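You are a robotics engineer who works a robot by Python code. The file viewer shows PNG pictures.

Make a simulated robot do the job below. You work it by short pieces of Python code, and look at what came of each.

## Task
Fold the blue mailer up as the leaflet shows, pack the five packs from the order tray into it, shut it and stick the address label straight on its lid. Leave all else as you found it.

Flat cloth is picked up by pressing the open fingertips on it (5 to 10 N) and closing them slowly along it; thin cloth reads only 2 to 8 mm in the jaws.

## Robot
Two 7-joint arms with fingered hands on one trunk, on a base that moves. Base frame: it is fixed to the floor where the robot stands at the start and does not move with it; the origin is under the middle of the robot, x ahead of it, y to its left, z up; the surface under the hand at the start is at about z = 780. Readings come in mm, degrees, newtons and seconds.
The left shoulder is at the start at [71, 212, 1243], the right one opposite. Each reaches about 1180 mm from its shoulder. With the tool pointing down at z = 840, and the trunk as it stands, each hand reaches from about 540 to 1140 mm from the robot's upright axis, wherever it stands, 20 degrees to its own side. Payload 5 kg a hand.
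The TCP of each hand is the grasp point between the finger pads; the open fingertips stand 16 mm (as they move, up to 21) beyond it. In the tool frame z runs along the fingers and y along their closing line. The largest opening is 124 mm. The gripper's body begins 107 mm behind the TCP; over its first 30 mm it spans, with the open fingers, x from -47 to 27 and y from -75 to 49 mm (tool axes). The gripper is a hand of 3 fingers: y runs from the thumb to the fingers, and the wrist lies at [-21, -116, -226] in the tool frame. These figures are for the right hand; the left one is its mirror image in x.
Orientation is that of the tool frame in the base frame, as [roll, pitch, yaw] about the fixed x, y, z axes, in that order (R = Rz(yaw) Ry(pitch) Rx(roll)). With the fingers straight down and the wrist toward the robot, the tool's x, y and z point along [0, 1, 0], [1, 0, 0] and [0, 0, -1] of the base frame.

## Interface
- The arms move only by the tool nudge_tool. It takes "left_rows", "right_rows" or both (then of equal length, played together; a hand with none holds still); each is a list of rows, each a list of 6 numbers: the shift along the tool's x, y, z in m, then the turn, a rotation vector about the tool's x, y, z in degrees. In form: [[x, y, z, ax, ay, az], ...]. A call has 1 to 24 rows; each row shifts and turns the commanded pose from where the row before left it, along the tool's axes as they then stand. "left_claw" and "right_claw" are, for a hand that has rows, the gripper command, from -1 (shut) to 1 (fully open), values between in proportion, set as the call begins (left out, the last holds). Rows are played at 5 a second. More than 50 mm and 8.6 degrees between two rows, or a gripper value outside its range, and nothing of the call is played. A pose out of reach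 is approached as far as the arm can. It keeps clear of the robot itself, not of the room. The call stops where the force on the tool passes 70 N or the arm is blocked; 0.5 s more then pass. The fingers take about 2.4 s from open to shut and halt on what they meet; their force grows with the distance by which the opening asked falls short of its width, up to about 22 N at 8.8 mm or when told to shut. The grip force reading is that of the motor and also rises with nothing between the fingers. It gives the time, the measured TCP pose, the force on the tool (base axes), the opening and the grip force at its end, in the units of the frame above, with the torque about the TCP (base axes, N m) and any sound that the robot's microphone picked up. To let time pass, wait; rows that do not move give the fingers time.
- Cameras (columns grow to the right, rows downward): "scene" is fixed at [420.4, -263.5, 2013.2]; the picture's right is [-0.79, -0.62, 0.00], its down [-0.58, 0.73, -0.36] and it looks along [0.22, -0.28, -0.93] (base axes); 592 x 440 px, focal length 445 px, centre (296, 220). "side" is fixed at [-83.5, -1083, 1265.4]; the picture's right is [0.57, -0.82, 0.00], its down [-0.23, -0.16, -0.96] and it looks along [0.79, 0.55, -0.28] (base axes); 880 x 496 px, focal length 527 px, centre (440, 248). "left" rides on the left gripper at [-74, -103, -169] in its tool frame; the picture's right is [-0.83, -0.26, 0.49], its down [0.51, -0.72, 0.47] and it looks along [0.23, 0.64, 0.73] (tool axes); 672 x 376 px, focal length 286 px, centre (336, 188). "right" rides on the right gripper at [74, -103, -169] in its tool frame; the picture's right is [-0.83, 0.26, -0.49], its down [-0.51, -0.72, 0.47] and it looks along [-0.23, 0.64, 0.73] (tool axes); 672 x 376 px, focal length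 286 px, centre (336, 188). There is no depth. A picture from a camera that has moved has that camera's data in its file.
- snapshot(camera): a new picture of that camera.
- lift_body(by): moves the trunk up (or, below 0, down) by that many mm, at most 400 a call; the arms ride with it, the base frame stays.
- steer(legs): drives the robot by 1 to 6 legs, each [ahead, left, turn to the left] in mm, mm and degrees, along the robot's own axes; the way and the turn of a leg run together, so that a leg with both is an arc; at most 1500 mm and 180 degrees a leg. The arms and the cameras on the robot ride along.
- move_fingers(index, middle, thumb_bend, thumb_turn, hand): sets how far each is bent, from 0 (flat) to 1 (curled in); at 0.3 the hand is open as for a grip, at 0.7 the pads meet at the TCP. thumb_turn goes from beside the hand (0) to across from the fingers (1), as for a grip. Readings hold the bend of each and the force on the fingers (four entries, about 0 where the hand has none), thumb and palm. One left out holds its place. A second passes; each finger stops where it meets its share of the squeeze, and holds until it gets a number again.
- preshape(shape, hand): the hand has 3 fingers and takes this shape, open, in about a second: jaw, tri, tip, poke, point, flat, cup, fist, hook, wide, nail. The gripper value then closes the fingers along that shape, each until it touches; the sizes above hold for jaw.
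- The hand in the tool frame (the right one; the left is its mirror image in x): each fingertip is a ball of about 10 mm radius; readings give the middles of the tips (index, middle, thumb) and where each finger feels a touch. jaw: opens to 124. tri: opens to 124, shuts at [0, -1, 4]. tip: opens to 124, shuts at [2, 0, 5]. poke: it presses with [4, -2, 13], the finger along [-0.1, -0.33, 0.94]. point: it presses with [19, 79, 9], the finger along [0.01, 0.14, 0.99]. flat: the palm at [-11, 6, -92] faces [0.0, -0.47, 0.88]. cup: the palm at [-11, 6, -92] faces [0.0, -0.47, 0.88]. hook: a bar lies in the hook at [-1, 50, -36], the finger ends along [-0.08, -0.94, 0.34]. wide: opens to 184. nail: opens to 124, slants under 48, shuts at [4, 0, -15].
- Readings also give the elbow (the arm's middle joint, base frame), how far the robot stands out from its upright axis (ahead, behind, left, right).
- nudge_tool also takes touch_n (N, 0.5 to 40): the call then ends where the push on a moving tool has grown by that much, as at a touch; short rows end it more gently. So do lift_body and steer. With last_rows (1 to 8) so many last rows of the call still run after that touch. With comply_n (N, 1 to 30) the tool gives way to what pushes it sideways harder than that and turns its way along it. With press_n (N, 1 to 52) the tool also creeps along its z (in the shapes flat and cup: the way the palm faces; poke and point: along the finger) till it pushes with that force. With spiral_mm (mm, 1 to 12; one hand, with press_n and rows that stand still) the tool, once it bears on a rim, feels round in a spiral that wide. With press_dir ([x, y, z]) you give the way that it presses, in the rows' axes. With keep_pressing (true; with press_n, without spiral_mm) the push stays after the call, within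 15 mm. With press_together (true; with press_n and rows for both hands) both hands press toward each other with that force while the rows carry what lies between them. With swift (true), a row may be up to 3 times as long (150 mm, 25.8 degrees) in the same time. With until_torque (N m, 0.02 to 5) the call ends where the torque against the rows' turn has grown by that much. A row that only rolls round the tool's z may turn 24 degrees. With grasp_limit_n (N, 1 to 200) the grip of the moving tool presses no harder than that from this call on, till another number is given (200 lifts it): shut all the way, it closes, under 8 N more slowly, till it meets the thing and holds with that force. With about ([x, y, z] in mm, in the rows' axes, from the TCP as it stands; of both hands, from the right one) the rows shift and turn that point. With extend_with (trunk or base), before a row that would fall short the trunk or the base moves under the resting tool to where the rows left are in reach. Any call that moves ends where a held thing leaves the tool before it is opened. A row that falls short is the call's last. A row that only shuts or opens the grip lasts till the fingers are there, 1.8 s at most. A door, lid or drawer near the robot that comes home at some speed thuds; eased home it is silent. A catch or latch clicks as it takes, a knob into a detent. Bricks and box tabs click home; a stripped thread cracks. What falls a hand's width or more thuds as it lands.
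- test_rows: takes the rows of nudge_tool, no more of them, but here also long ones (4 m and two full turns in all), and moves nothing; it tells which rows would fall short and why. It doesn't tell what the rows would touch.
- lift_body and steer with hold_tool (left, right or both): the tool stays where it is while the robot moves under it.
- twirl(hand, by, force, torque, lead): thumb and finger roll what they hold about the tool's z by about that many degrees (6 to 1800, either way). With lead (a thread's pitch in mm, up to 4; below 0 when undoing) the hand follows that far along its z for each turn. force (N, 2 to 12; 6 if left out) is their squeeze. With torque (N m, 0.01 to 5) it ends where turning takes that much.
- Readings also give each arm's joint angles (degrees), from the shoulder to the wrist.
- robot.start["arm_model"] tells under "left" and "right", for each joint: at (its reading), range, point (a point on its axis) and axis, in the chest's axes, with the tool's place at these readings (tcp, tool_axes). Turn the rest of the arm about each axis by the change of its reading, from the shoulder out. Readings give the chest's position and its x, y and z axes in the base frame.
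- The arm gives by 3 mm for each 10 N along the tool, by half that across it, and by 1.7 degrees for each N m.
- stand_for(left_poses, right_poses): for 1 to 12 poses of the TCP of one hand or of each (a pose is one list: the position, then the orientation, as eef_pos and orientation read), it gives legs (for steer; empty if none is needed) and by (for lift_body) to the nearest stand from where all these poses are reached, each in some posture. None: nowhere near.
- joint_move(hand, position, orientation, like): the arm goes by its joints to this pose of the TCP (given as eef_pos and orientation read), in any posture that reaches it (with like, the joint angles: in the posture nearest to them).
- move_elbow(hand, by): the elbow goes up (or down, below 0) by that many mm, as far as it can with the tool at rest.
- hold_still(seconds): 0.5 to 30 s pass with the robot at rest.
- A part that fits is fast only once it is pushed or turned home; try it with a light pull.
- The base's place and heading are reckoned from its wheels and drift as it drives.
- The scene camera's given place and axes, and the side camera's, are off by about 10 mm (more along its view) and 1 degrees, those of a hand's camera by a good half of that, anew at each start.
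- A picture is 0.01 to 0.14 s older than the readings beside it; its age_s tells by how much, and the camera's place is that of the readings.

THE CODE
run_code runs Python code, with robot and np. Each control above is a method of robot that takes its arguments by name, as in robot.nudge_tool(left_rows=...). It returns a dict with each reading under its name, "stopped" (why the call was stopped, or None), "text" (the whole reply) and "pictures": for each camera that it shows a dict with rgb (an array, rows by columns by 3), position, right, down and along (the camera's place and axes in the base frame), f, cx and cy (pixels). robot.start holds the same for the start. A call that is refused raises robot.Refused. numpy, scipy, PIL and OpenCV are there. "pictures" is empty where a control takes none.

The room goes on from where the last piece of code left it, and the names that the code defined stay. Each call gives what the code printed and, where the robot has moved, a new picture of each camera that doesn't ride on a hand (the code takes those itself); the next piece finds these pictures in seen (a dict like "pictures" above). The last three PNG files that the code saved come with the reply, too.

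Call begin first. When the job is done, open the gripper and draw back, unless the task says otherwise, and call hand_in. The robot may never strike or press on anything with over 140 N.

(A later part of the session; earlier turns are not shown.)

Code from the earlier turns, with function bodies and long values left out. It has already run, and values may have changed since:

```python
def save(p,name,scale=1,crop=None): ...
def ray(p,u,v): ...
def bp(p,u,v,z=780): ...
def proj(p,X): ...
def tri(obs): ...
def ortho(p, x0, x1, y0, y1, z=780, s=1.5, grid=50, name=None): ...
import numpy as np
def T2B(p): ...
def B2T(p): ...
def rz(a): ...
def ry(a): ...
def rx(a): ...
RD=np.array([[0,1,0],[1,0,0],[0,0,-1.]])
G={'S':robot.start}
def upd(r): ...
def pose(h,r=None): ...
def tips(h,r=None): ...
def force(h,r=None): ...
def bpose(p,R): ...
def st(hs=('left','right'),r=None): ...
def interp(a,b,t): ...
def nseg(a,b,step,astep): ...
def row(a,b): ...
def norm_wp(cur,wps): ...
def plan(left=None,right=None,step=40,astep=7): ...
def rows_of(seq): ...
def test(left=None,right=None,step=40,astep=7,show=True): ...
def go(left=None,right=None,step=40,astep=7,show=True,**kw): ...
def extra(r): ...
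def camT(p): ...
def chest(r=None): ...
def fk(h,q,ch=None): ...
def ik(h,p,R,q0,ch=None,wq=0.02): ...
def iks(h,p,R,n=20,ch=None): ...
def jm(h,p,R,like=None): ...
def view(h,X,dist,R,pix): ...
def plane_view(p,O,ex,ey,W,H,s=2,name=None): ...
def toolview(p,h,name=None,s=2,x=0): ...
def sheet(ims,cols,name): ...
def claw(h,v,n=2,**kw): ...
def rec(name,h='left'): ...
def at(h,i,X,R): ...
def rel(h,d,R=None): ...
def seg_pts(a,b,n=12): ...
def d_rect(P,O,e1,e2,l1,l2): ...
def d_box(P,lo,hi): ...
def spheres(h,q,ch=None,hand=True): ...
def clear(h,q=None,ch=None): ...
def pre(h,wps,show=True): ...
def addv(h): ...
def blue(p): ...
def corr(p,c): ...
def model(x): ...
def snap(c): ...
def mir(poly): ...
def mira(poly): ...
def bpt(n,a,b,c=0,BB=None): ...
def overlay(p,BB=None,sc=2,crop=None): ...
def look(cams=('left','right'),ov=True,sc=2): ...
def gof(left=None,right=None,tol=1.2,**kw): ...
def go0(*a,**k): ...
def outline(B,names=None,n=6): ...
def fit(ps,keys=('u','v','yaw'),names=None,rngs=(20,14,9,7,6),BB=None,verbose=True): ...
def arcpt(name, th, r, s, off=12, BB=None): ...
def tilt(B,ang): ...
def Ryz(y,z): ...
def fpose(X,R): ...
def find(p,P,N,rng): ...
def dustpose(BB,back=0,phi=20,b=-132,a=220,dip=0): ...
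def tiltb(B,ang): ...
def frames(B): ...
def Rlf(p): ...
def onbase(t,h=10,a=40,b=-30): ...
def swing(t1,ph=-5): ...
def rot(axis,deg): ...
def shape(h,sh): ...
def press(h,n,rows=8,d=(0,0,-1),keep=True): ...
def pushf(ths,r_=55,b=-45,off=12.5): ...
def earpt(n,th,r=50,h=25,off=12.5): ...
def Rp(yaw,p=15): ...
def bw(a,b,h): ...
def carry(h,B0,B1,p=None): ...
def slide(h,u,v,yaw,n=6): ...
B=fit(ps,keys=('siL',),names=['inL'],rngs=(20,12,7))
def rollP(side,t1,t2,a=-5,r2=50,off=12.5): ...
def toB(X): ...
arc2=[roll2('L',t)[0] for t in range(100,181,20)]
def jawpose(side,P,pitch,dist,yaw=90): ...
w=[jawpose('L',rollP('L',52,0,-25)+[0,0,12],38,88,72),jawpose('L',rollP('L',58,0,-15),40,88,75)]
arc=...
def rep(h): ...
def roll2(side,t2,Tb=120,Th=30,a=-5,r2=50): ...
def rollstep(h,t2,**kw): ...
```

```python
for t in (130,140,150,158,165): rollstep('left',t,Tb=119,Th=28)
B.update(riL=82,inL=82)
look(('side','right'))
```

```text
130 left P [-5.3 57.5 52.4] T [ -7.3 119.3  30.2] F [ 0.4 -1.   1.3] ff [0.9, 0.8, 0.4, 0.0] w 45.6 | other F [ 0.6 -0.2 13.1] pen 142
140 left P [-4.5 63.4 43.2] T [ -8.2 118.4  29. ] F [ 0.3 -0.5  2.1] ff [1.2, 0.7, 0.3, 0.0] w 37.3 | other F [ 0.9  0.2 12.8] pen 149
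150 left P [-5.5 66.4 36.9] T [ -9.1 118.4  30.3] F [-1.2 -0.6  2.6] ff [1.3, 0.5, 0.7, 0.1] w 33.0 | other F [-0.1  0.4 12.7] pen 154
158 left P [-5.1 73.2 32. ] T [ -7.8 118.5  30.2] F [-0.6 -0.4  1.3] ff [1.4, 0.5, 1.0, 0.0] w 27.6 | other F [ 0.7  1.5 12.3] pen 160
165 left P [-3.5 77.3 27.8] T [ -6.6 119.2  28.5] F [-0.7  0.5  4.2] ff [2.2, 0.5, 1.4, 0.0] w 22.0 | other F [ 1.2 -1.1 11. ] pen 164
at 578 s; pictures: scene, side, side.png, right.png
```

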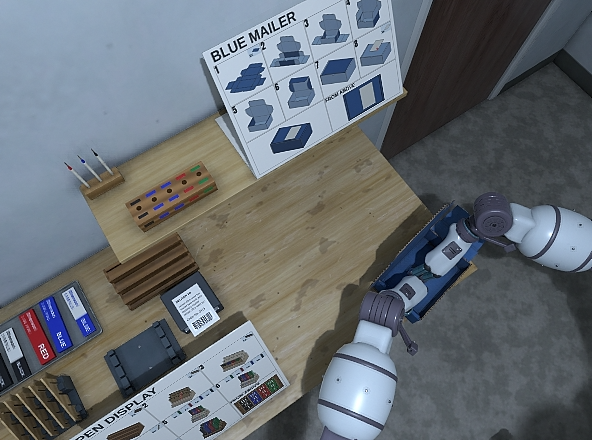

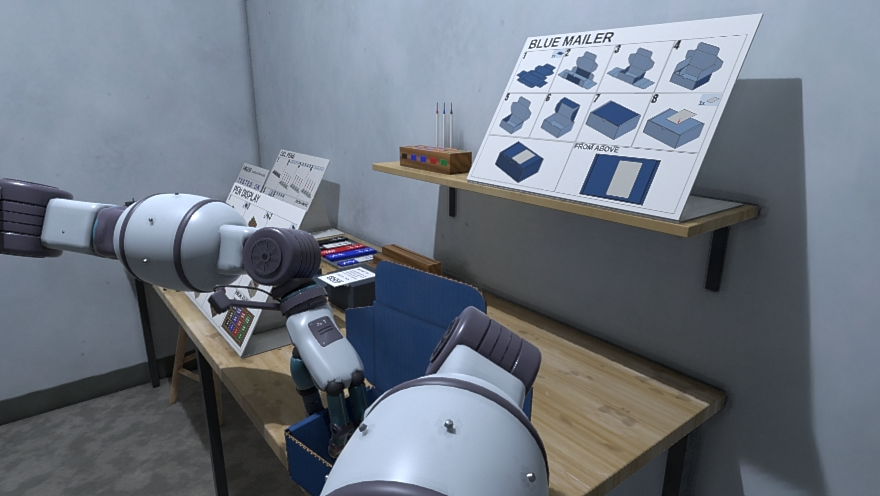

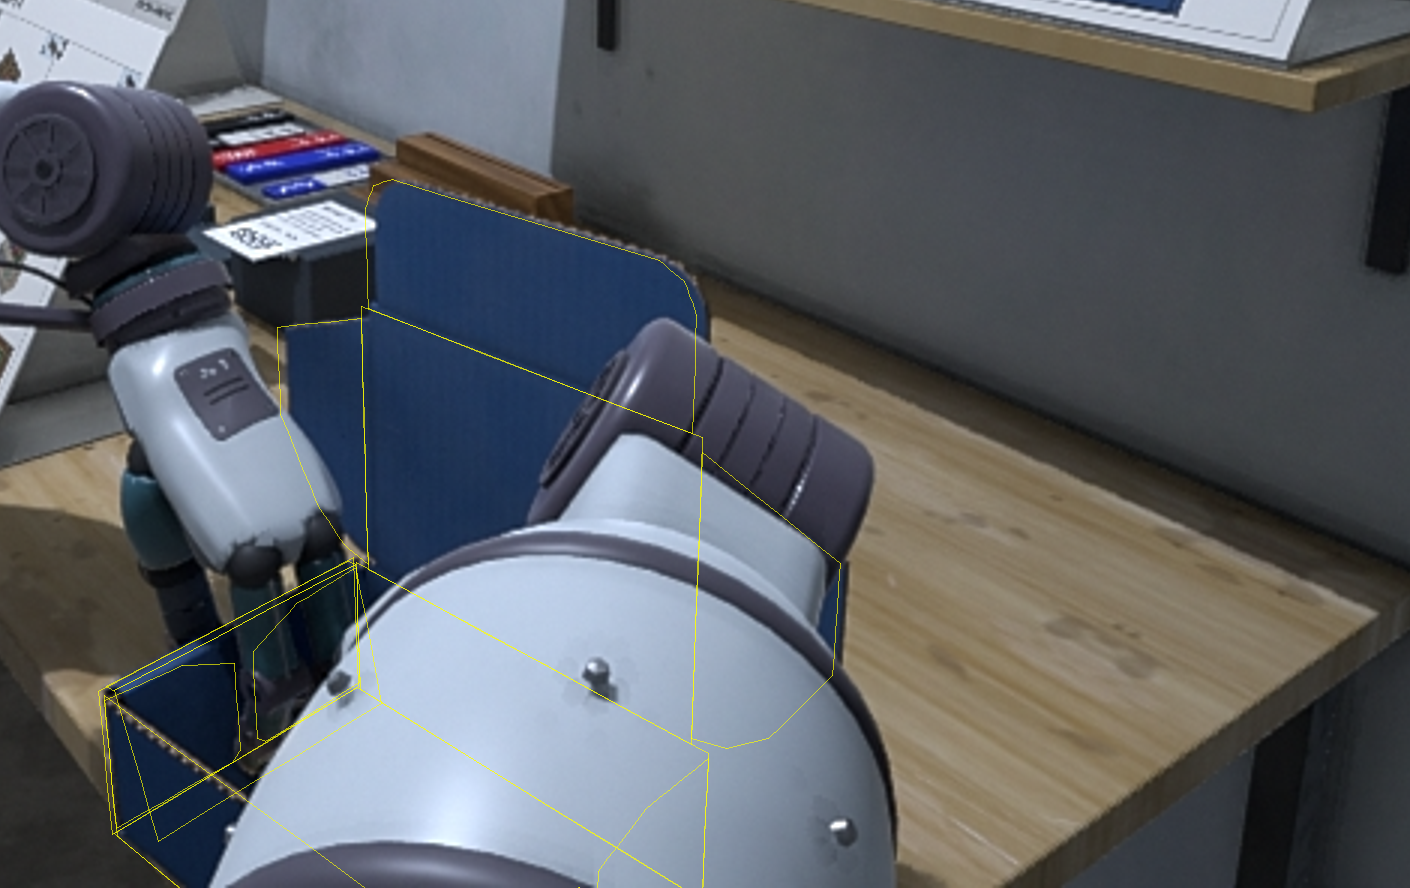

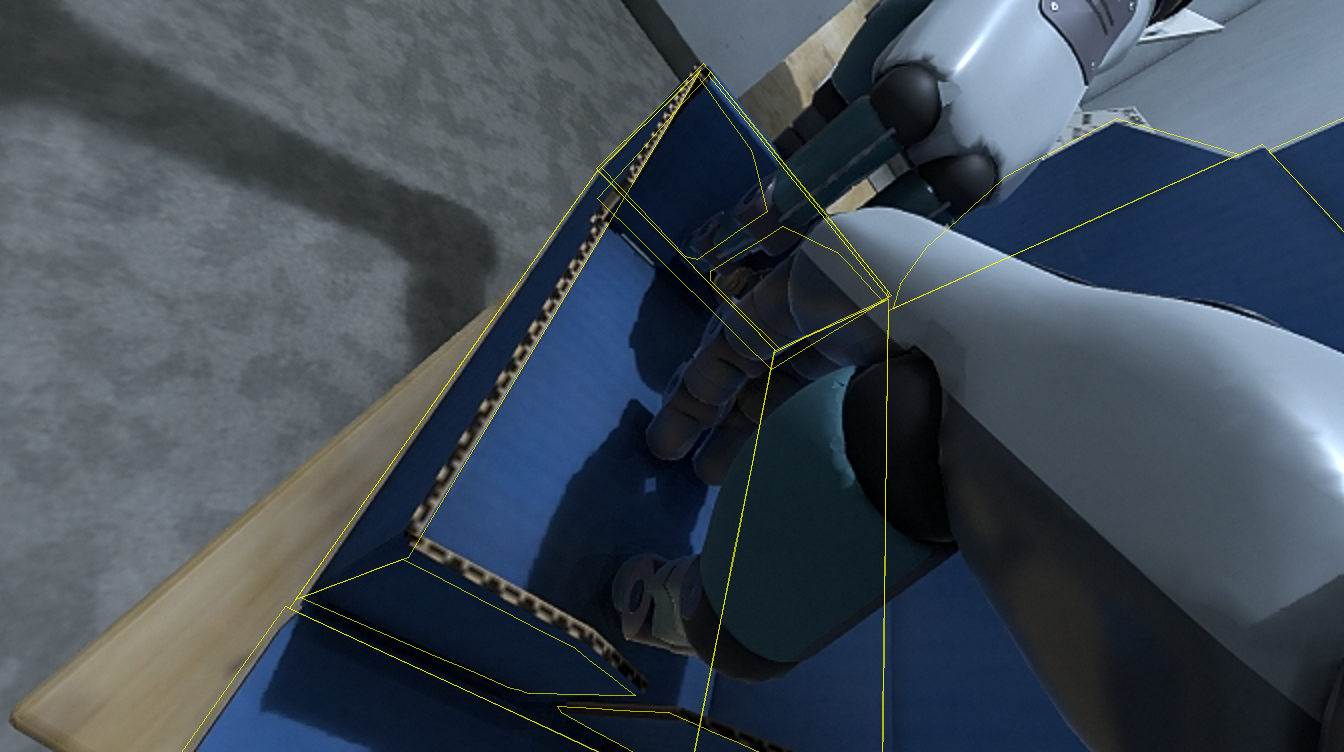

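```python
def rollstep(h,t2,lim=10,dop=0,**kw):
    side=h[0].upper();ps_,op=roll2(side,t2,**kw)
    go(**{h:[ps_],h+'_claw':max(-1,(op+dop)/62-1)},step=3,astep=2,show=False,grasp_limit_n=lim);print(t2,end=' ');rep(h)
rollstep('left',172,15,Tb=118.5,Th=26)
rollstep('left',179,20,Tb=118.5,Th=24)
r=claw('left',-1,6,grasp_limit_n=20);extra(r);rep('left')
B.update(riL=90,inL=90)
look(('side','right'))
```

```text
172 left P [-3.4 78.3 27.4] T [ -5.9 116.5  30.6] F [ 1.1 -4.3  5.5] ff [11.1, 5.1, 10.1, 0.1] w 23.8 | other F [ 1.1 -0.7 12.5] pen 166
  off target left 4.9 0.8
179 left P [-4.6 80.4 26.7] T [ -8.1 118.1  30.5] F [  3.2 -10.9  13.6] ff [17.0, 11.1, 13.7, 0.0] w 22.4 | other F [ 2.4  0.1 13. ] pen 167
left P [-5.5 80.1 26.6] T [ -7.8 118.5  30.6] F [ 4.6 -9.6 13.2] ff [17.4, 9.6, 14.4, 0.1] w 21.4 | other F [ 1.   0.9 11.6] pen 167
at 583 s; pictures: scene, side, side.png, right.png
```

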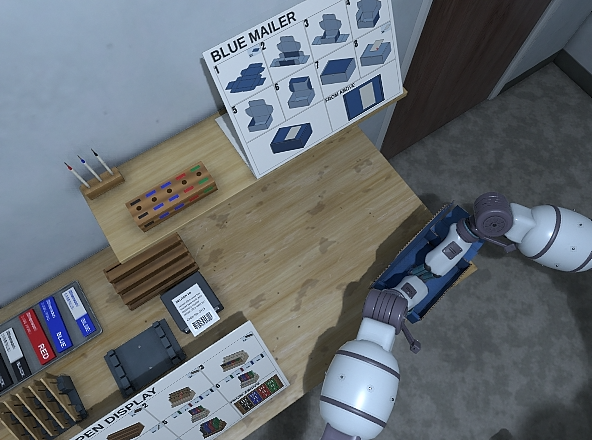

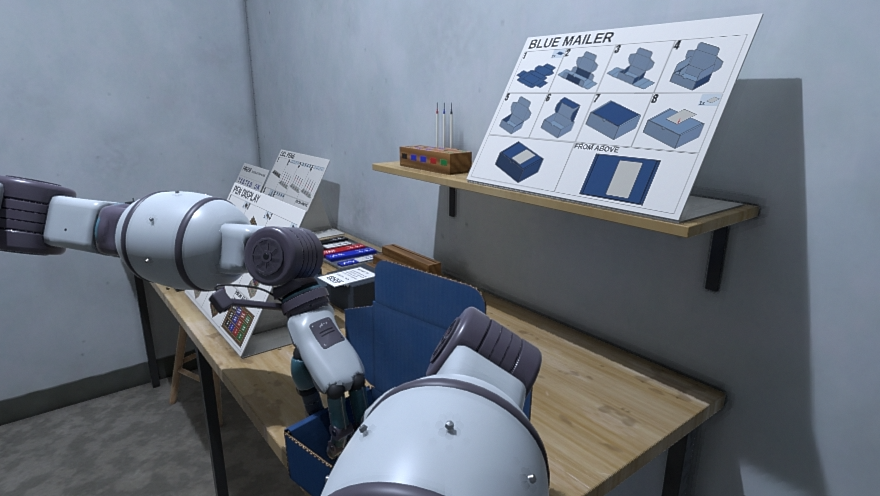

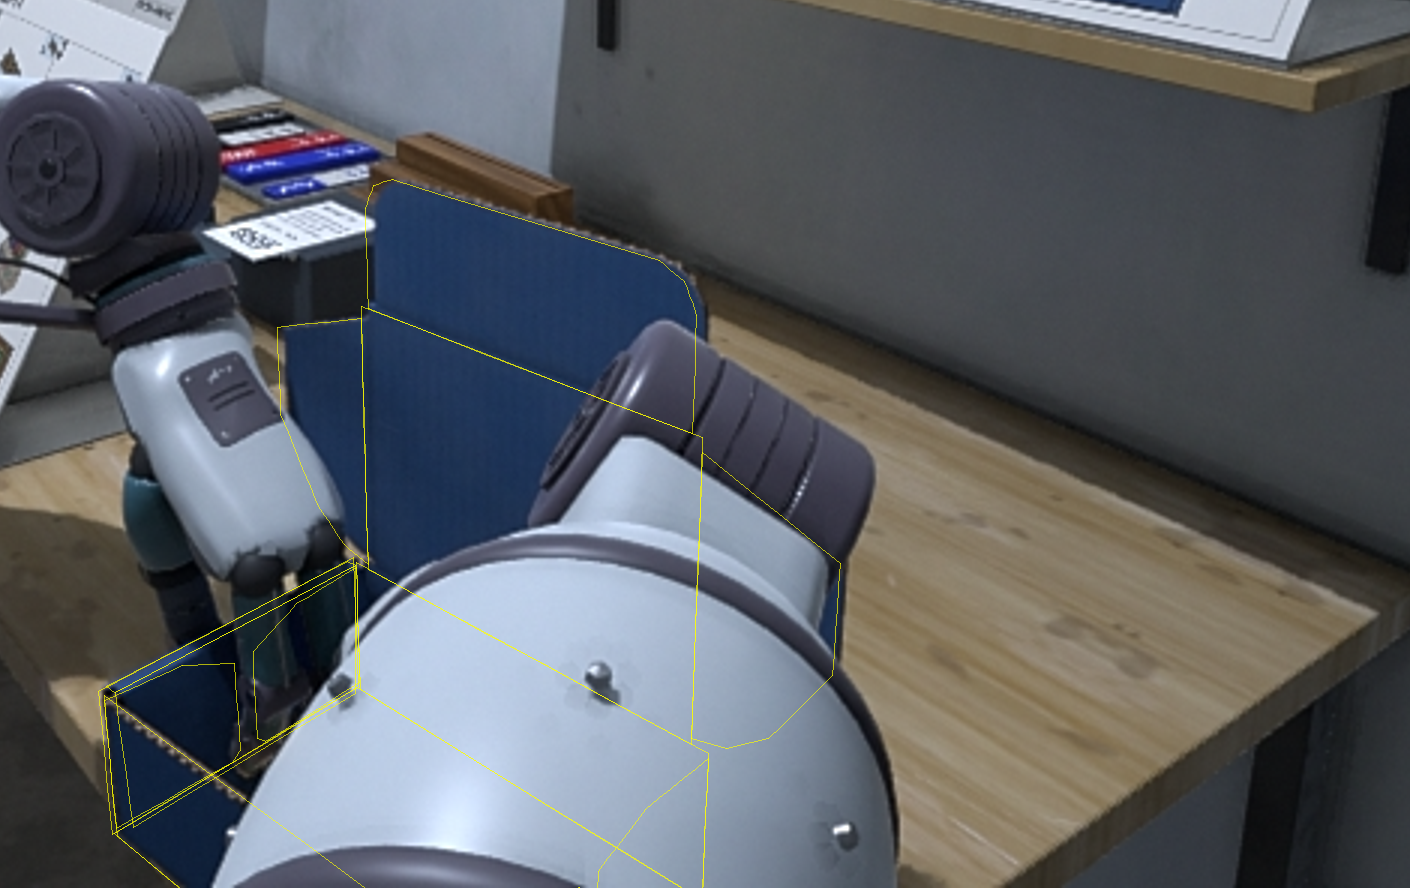

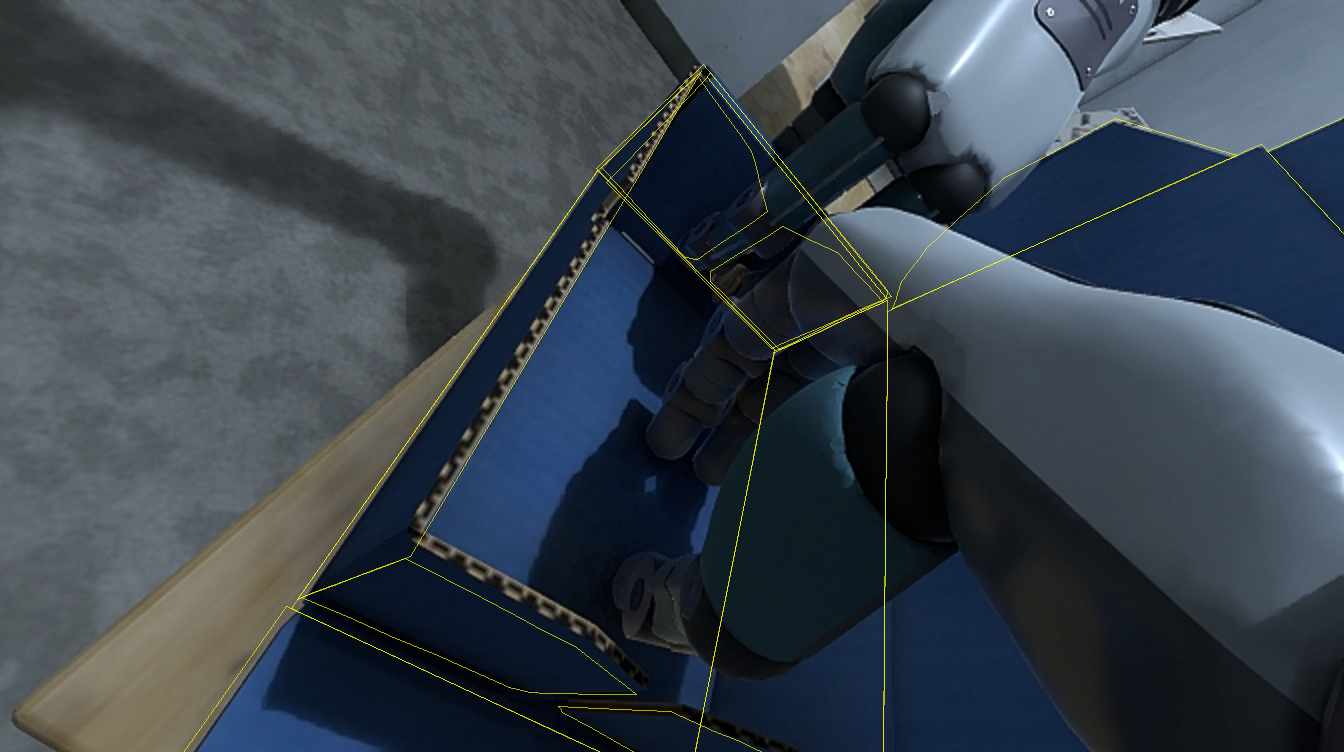

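```python
ev=rz(B['yaw'])@[0,1,0];eu=rz(B['yaw'])@[1,0,0]
for d in ([0,0,2.5],[0,0,2],[0,0,1.5]):
    go(left=[rel('left',np.array(d)-ev*0.5)],step=1,show=False);rep('left')
look(('right',))
```

```text
left P [-5.2 78.7 27.6] T [ -7.5 117.2  31.8] F [ 3.9 -8.5 10.1] ff [16.4, 8.4, 14.0, 0.1] w 21.3 | other F [ 0.6 -0.  12.2] pen 167
left P [-5.2 81.4 28.4] T [ -9.  117.6  32.1] F [ 3.2 -6.6  5.6] ff [14.4, 6.2, 13.2, 0.0] w 22.6 | other F [-0.5  0.9 12.3] pen 167
left P [-5.4 83.6 27.5] T [ -9.9 118.4  31.1] F [ 2.7 -5.8  1.4] ff [12.5, 5.4, 12.1, 0.0] w 22.5 | other F [-1.1  0.3 13.4] pen 167
at 586 s; pictures: scene, side, right.png
```

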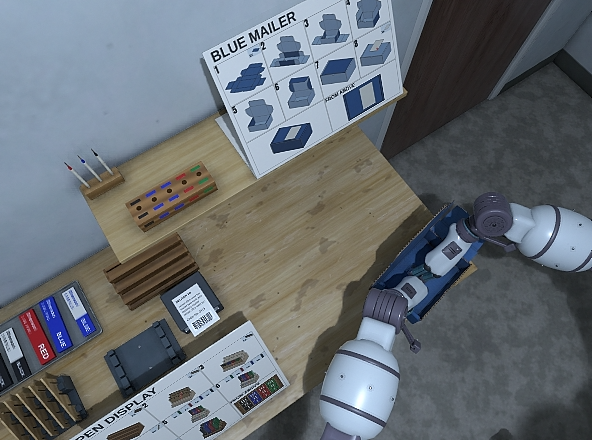

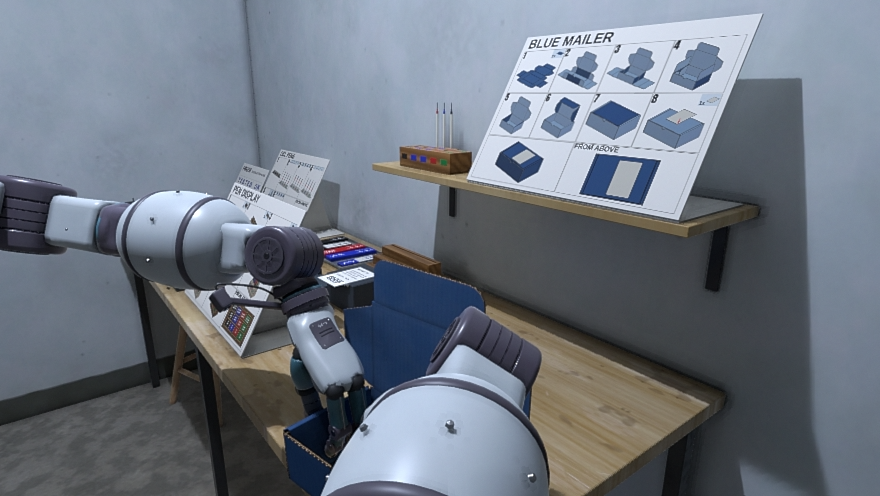

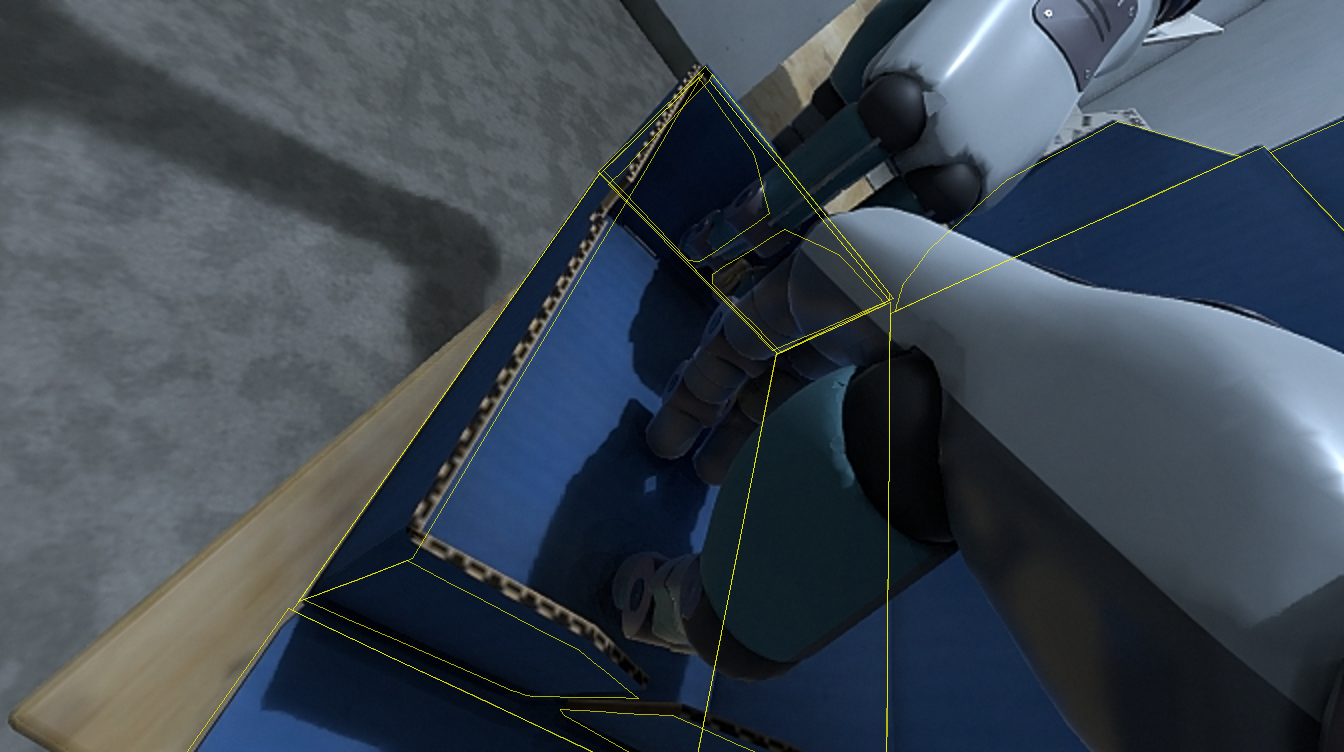

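```python
def nudge(h,d=(0,0,0),axis=None,deg=0,n=3,**kw):
    p,R=pose(h);w=np.zeros(3) if axis is None else R.T@(np.array(axis)/np.linalg.norm(axis))*deg/n
    r=upd(robot.nudge_tool(**{h+'_rows':[list(map(float,R.T@np.array(d,float)/1000/n))+list(map(float,w))]*n},**kw));extra(r);return r
# turning about -eu lifts the finger side (toward -b) of the left hand
nudge('left',[0,0,1]-ev*1+eu*0.5,-eu,4,left_claw=-1,grasp_limit_n=200);rep('left')
nudge('left',[0,0,0.5],-eu,4);rep('left')
print(pose('left')[1][:,1]@[0,0,1])
look(('right',))
```

```text
left P [-5.4 86.9 29.3] T [ -9.2 116.6  30. ] F [ 0.5 -0.1  1. ] ff [9.0, 4.2, 13.8, 0.0] w 20.1 | other F [-0.9  0.8 12.4] pen 161
left P [-5.  90.6 29.7] T [ -7.4 114.8  29.6] F [0.5 5.1 0.3] ff [9.5, 4.3, 17.5, 0.1] w 11.0 | other F [-0.5 -1.1 12.2] pen 157
0.06975551753964306
at 590 s; pictures: scene, side, right.png
```

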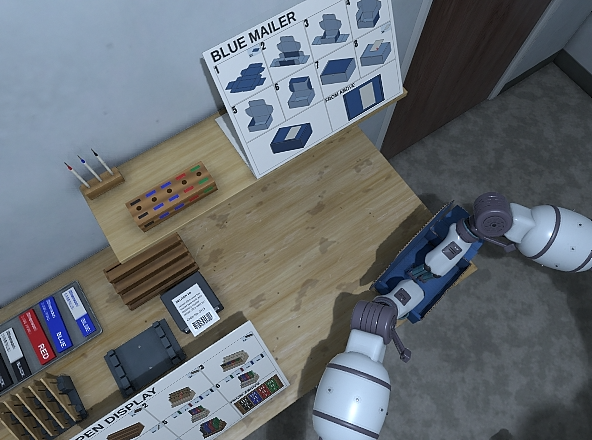

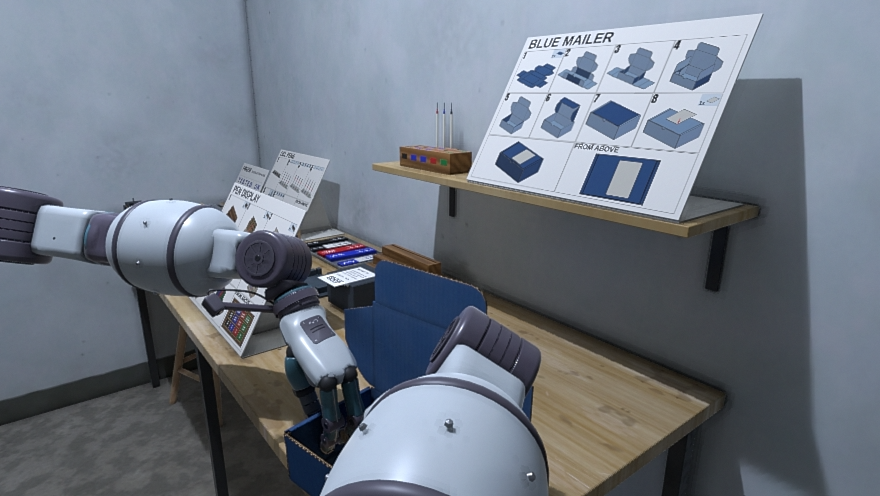

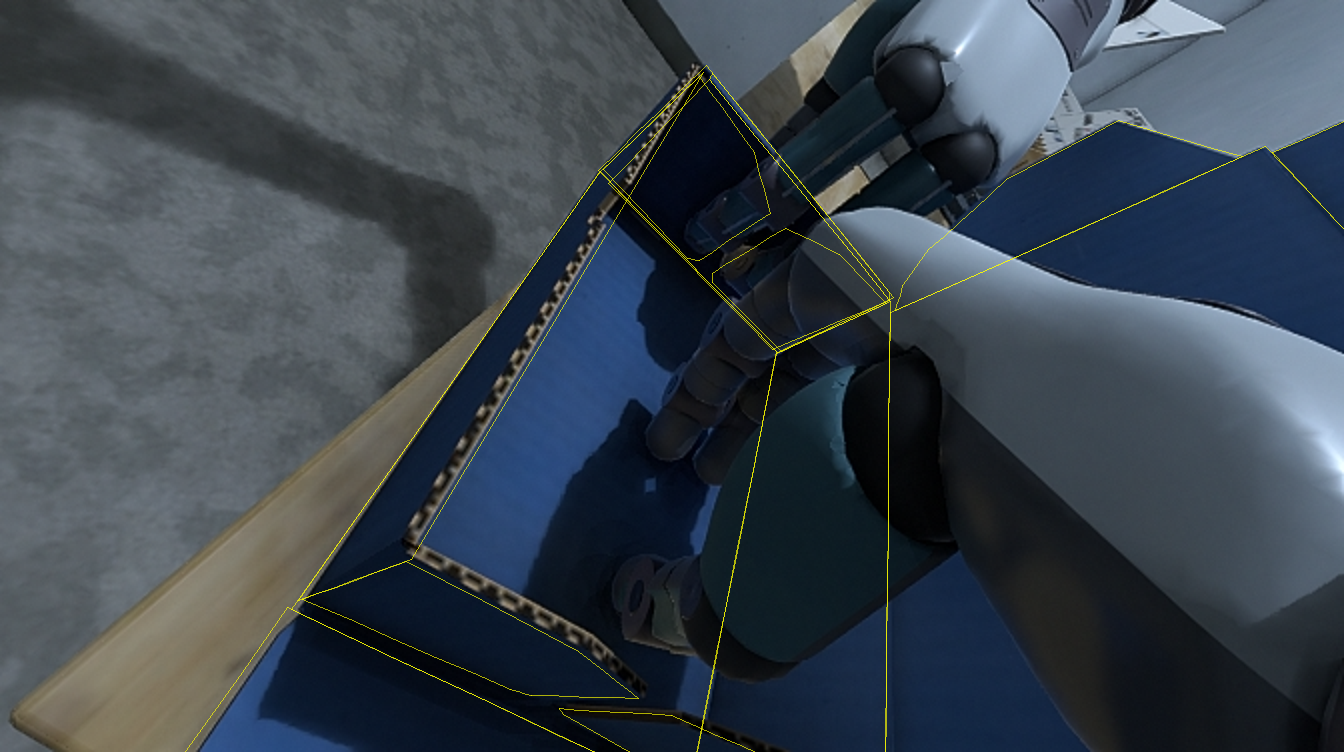

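```python
r=nudge('left',ev*1.5+[0,0,-1],eu,7);print([k for k in r if k not in robot.start]);rep('left')
r=nudge('left',[0,0,-2]);rep('left')
r=claw('left',16/62-1,4);extra(r);rep('left')
r=claw('left',40/62-1,4);extra(r);rep('left')
look(('right','left'),ov=False)
```

```text
>> heard: click, click
['left_touch', 'right_still pressing with', 'right_touch', "left joints allow a turn about the tool's z of", 'heard']
left P [-5.4 90.8 29.2] T [ -8.1 115.4  30.1] F [ 0.5 -0.5  0.4] ff [11.4, 5.3, 15.6, 0.0] w 10.7 | other F [-1.3  0.2 13.6] pen 166
   >> heard: click, click
left P [-5.5 90.8 28.9] T [ -8.2 115.4  29.8] F [ 0.4 -1.4  4.4] ff [12.1, 5.4, 16.3, 0.1] w 10.7 | other F [-0.5  0.8 12.6] pen 166
left P [-4.7 88.7 28.2] T [ -7.8 117.9  30.1] F [-0.3 -0.1  0.5] ff [0.1, 0.2, 0.3, 0.1] w 14.2 | other F [ 0.  -0.3 12.1] pen 165
   >> heard: click, click
left P [-5.1 74.  25.8] T [ -8.6 134.2  30.8] F [-2.2  2.9  0.1] ff [0.0, 0.0, 0.1, 0.0] w 41.2 | other F [-1.  -1.4 12.9] pen 165
at 597 s; pictures: scene, side, right.png, left.png
```

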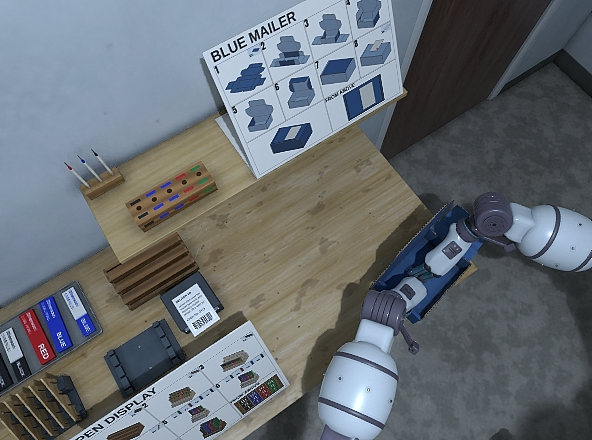

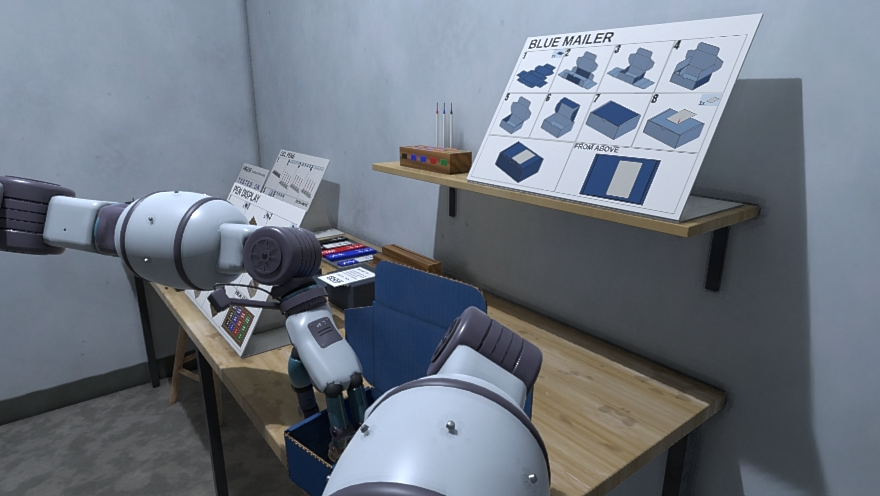

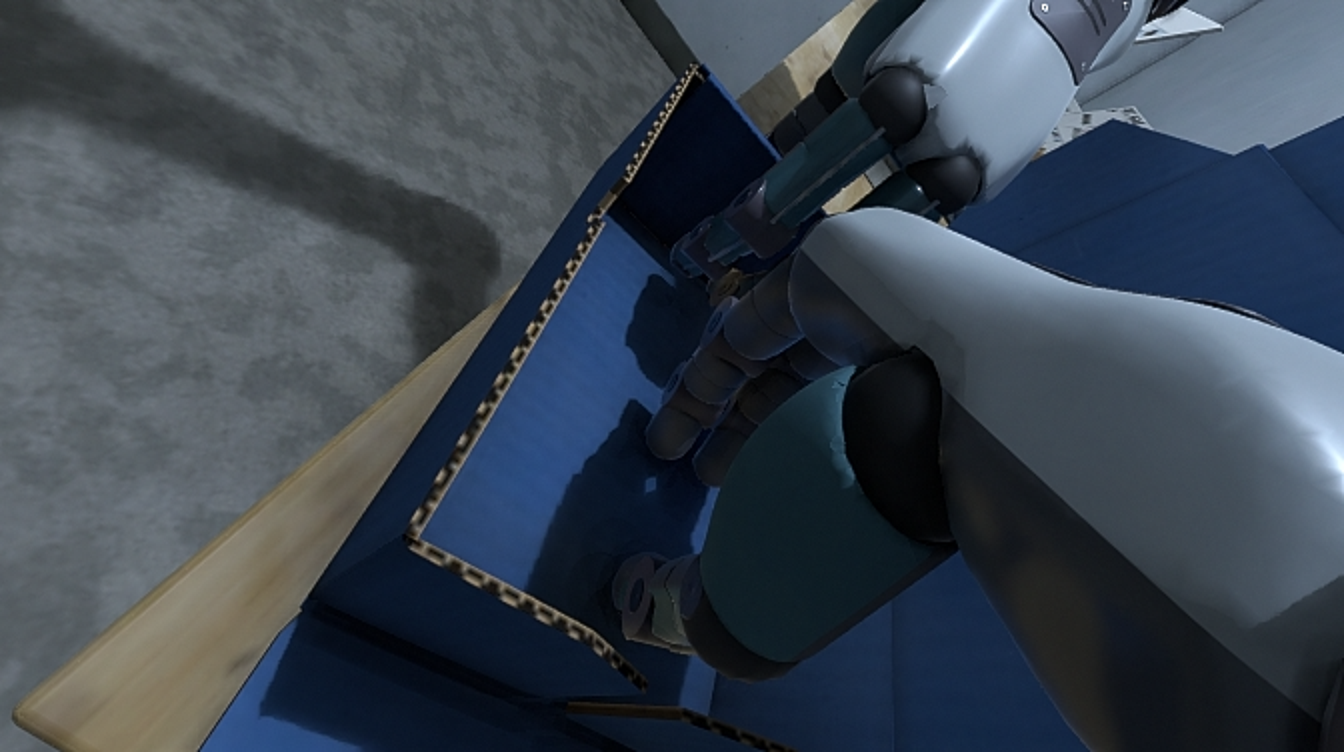

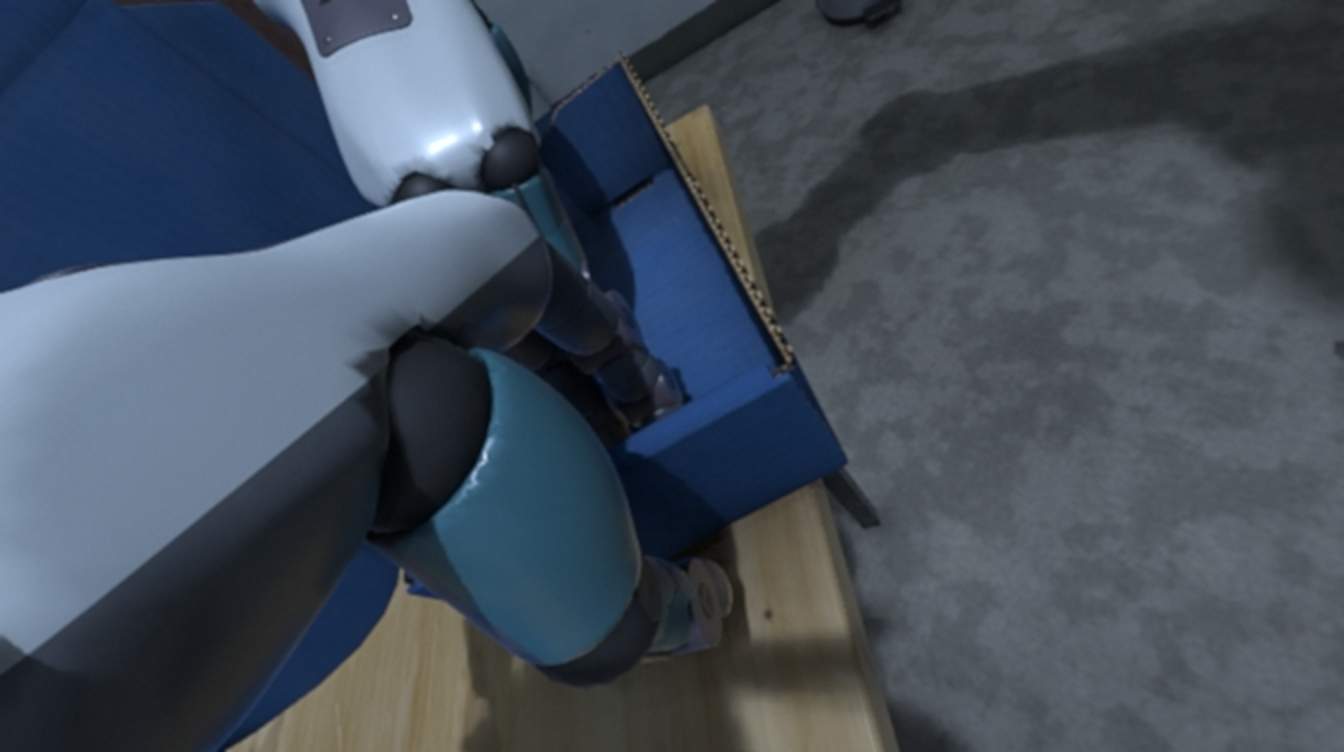

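```python
go(left=[rel('left',[0,0,90])],step=15,show=False)
go(right=[rel('right',[0,0,25])],step=8,show=False)
go(right=[rel('right',[0,0,90]-eu*15)],step=20,show=False)
go(left=[([430,-400,960],Rp(-60,5))],right=[([490,-740,930],Rp(70,5))])
ps=[snap(c) for c in ('left','right','scene','side')]
B=fit(ps,keys=('u','v','yaw'),names=['inR','siR','front','base'],rngs=(10,7))
overlay(ps[1],False).save('a.png');overlay(ps[0]).save('b.png');overlay(ps[1]).save('c.png')
```

```text
off target left 4.0 0.1
  off target right 5.7 0.6
L p [ 431.9 -401.   960.4] y [0.64, -0.77, 0.08] z [0.06, -0.06, -1.0] F [ 1.8  0.  -0.5] w 41.0 g 0.0 ff [0.0, 0.0, 0.0, 0.0, 0.1, 0.0] elb [ 145.   98. 1138.] q [93, 56, -72, 124, 66, -56, 18]
R p [ 491.8 -738.5  929.8] y [0.17, 0.98, 0.09] z [0.01, 0.09, -1.0] F [-0.   0.4 -0.8] w 41.3 g 0.1 ff [0.0, 0.0, 0.0, 0.1, 0.1, 0.0] elb [  104. -1081.  1057.] q [73, 54, -42, 100, 99, -74, -48]
fit {'u': 530.5, 'v': -580.3, 'yaw': 10.8} [75, 53, 25, 13] 0.29
at 603 s; pictures: scene, side, a.png, b.png, c.png
```

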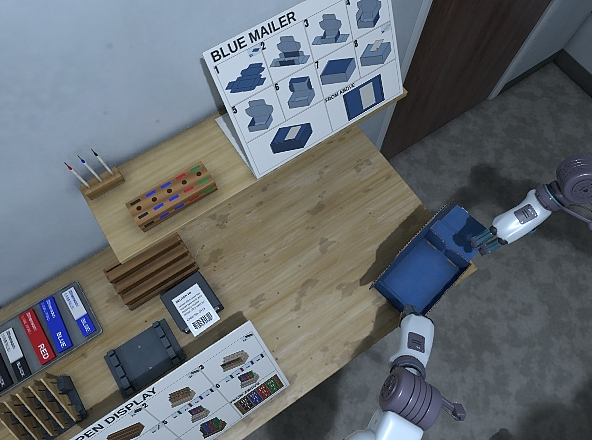

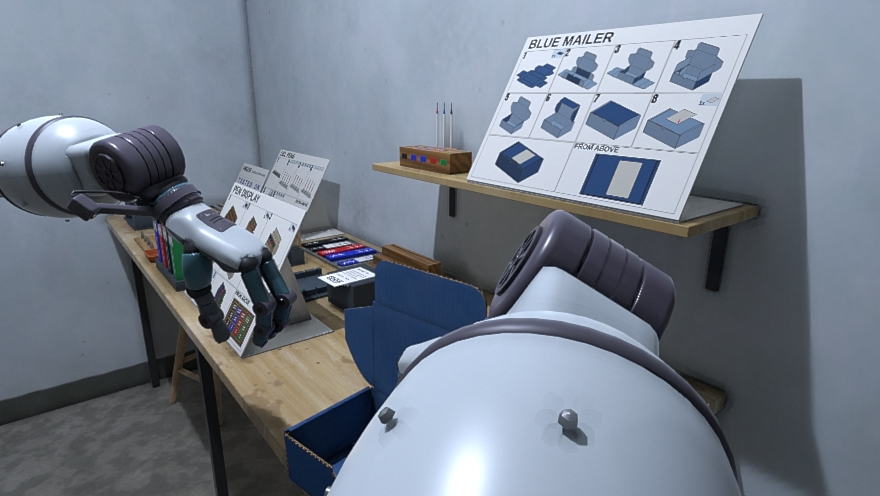

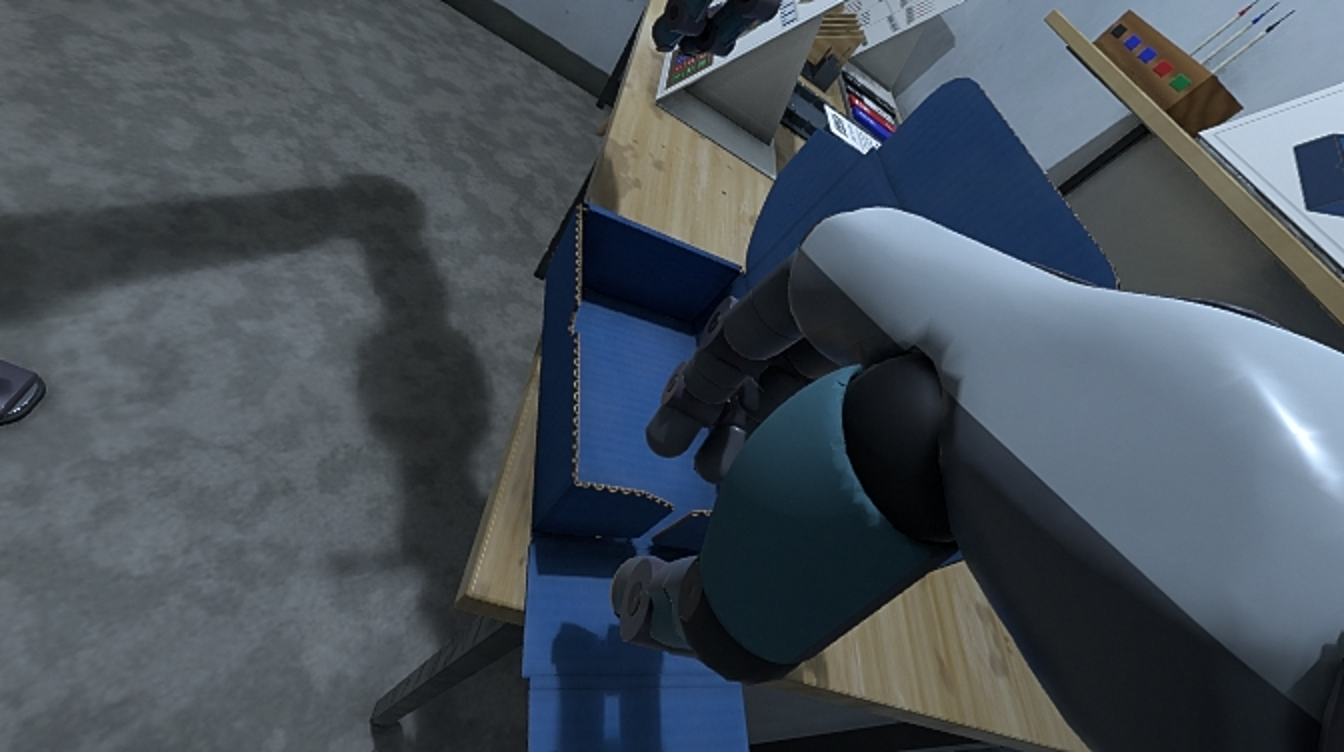

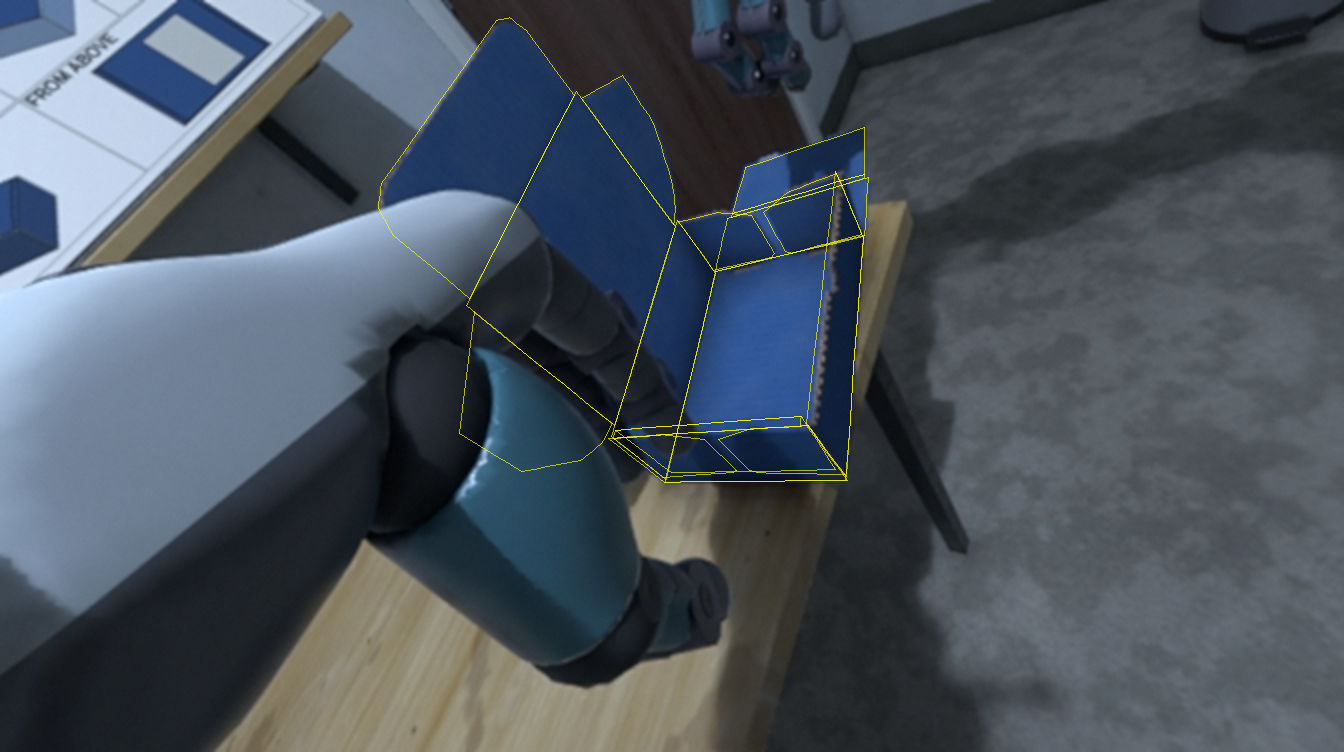

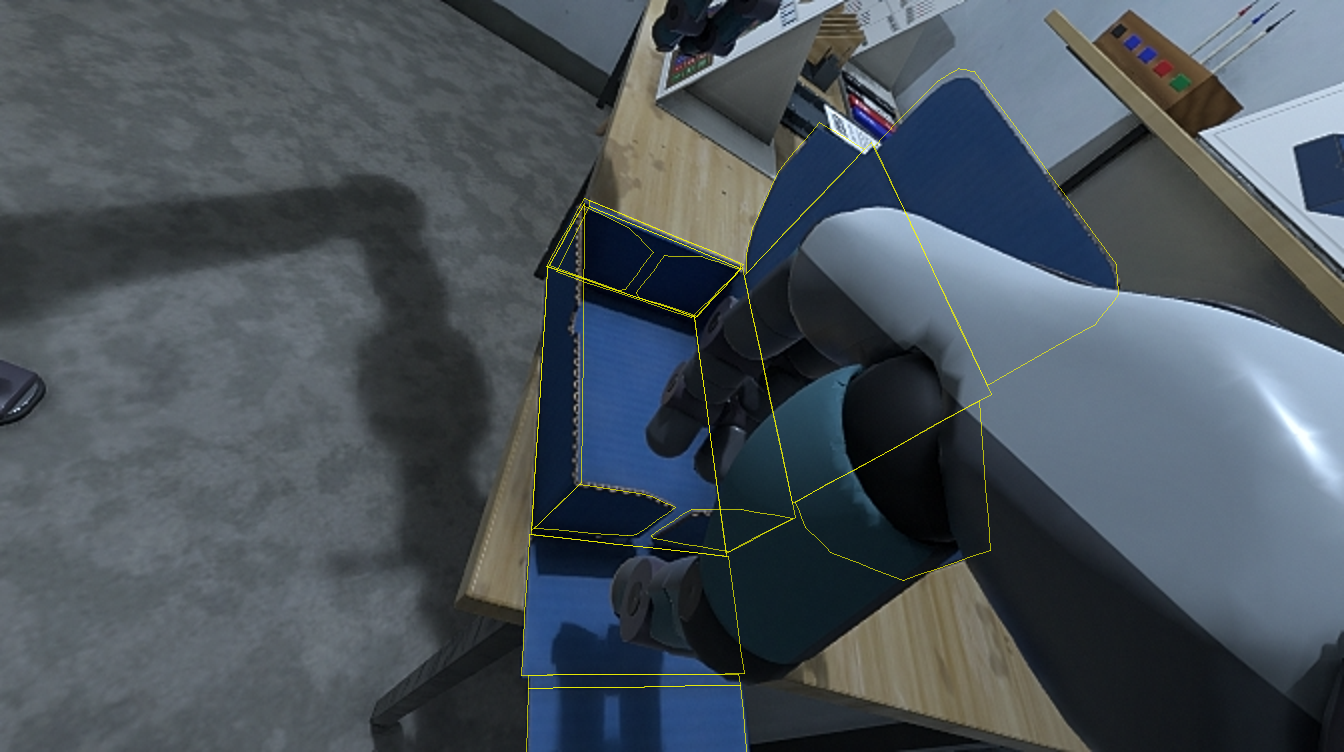

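```python
ev=rz(B['yaw'])@[0,1,0];eu=rz(B['yaw'])@[1,0,0]
claw('left',-0.35,3,grasp_limit_n=200)
Rl=rz(B['yaw'])@ry(-13)@rz(-90)@ry(-1)@RD
tl=np.array(G['S']['left_fingertips'])
c=bw(10,30,10)-Rl@((tl[0]+tl[2])/2)
w=[(c+[-30,10,130],Rl),(c+[-10,0,50],Rl),(c+[0,0,8],Rl)];m,e=pre('left',w);assert e<2
gof(left=w,step=25,show=False);press('left',14,10);print(tips('left'))
B.update(siR=0,riR=0,inR=0)
P0_=rollP('R',0,0,-10,50,30)
w=[([470,-930,900],Rp(70,35)),jawpose('R',P0_-ev*60+[0,0,40],55,88,75),jawpose('R',P0_-ev*55,58,88,75),jawpose('R',P0_,58,88,75)]
arc=[jawpose('R',rollP('R',t,0,a),p,88,y) for t,a,p,y in ((0,-10,58,75),(10,-10,58,75),(20,-10,56,75),(30,-10,53,75),(40,-10,50,75),(52,-10,46,76),(63,-10,42,77),(72,-8,42,79),(81,-5,42,82),(90,-5,42,85))]+[jawpose('R',rollP('R',90,t),42,88) for t in (15,30,45,60,75)]
arc2=[roll2('R',t)[0] for t in range(90,181,15)]
pre('right',w);pre('right',w+arc);pre('right',w+arc+arc2);test(right=w+arc);
```

```text
pre left {'pen': 184, 'shelf': 336, 'leaf': 349, 'table': 98} ikerr 0.0 q [ 91.  31. -81.  95.  68. -47. -21.]
L p [ 537.9 -548.6  800.5] y [0.18, -0.98, 0.02] z [0.23, 0.02, -0.97] F [-1.8  2.1 13.8] w 38.7 g 0.0 ff [10.5, 0.1, 0.0, 0.0, 2.9, 0.1] elb [ 256.  -61. 1062.] q [90, 31, -81, 95, 68, -47, -22]
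[[ 536.3 -578.8  794. ]
 [ 558.1 -575.7  798.9]
 [ 533.  -519.2  796. ]]
pre right {'pen': 647, 'shelf': 368, 'leaf': 383, 'table': 157} ikerr 40.7 q [  77.   27.  -38.    9.  138. -109. -120.]
pre right {'pen': 581, 'shelf': 278, 'leaf': 303, 'table': 125} ikerr 40.7 q [ 72.  37. -43.  64. 132. -87. -92.]
pre right {'pen': 491, 'shelf': 241, 'leaf': 255, 'table': 104} ikerr 40.7 q [ 86.  40. -65.  85.  87. -81. -63.]
right hand would fall short: row 2, 3, 4, 5 (row 2: the arm is stretched; short by 25.0 mm and 3.0 degrees; another posture of the arm reaches the last pose; with extend_with the robot looks for a place from which the rows are in reach)
right fingertips at the last pose, as now bent (base frame): [[316.0, -778.0, 874.0], [338.0, -780.0, 876.0], [318.0, -824.0, 836.0]]
at 611 s; pictures: scene, side
```

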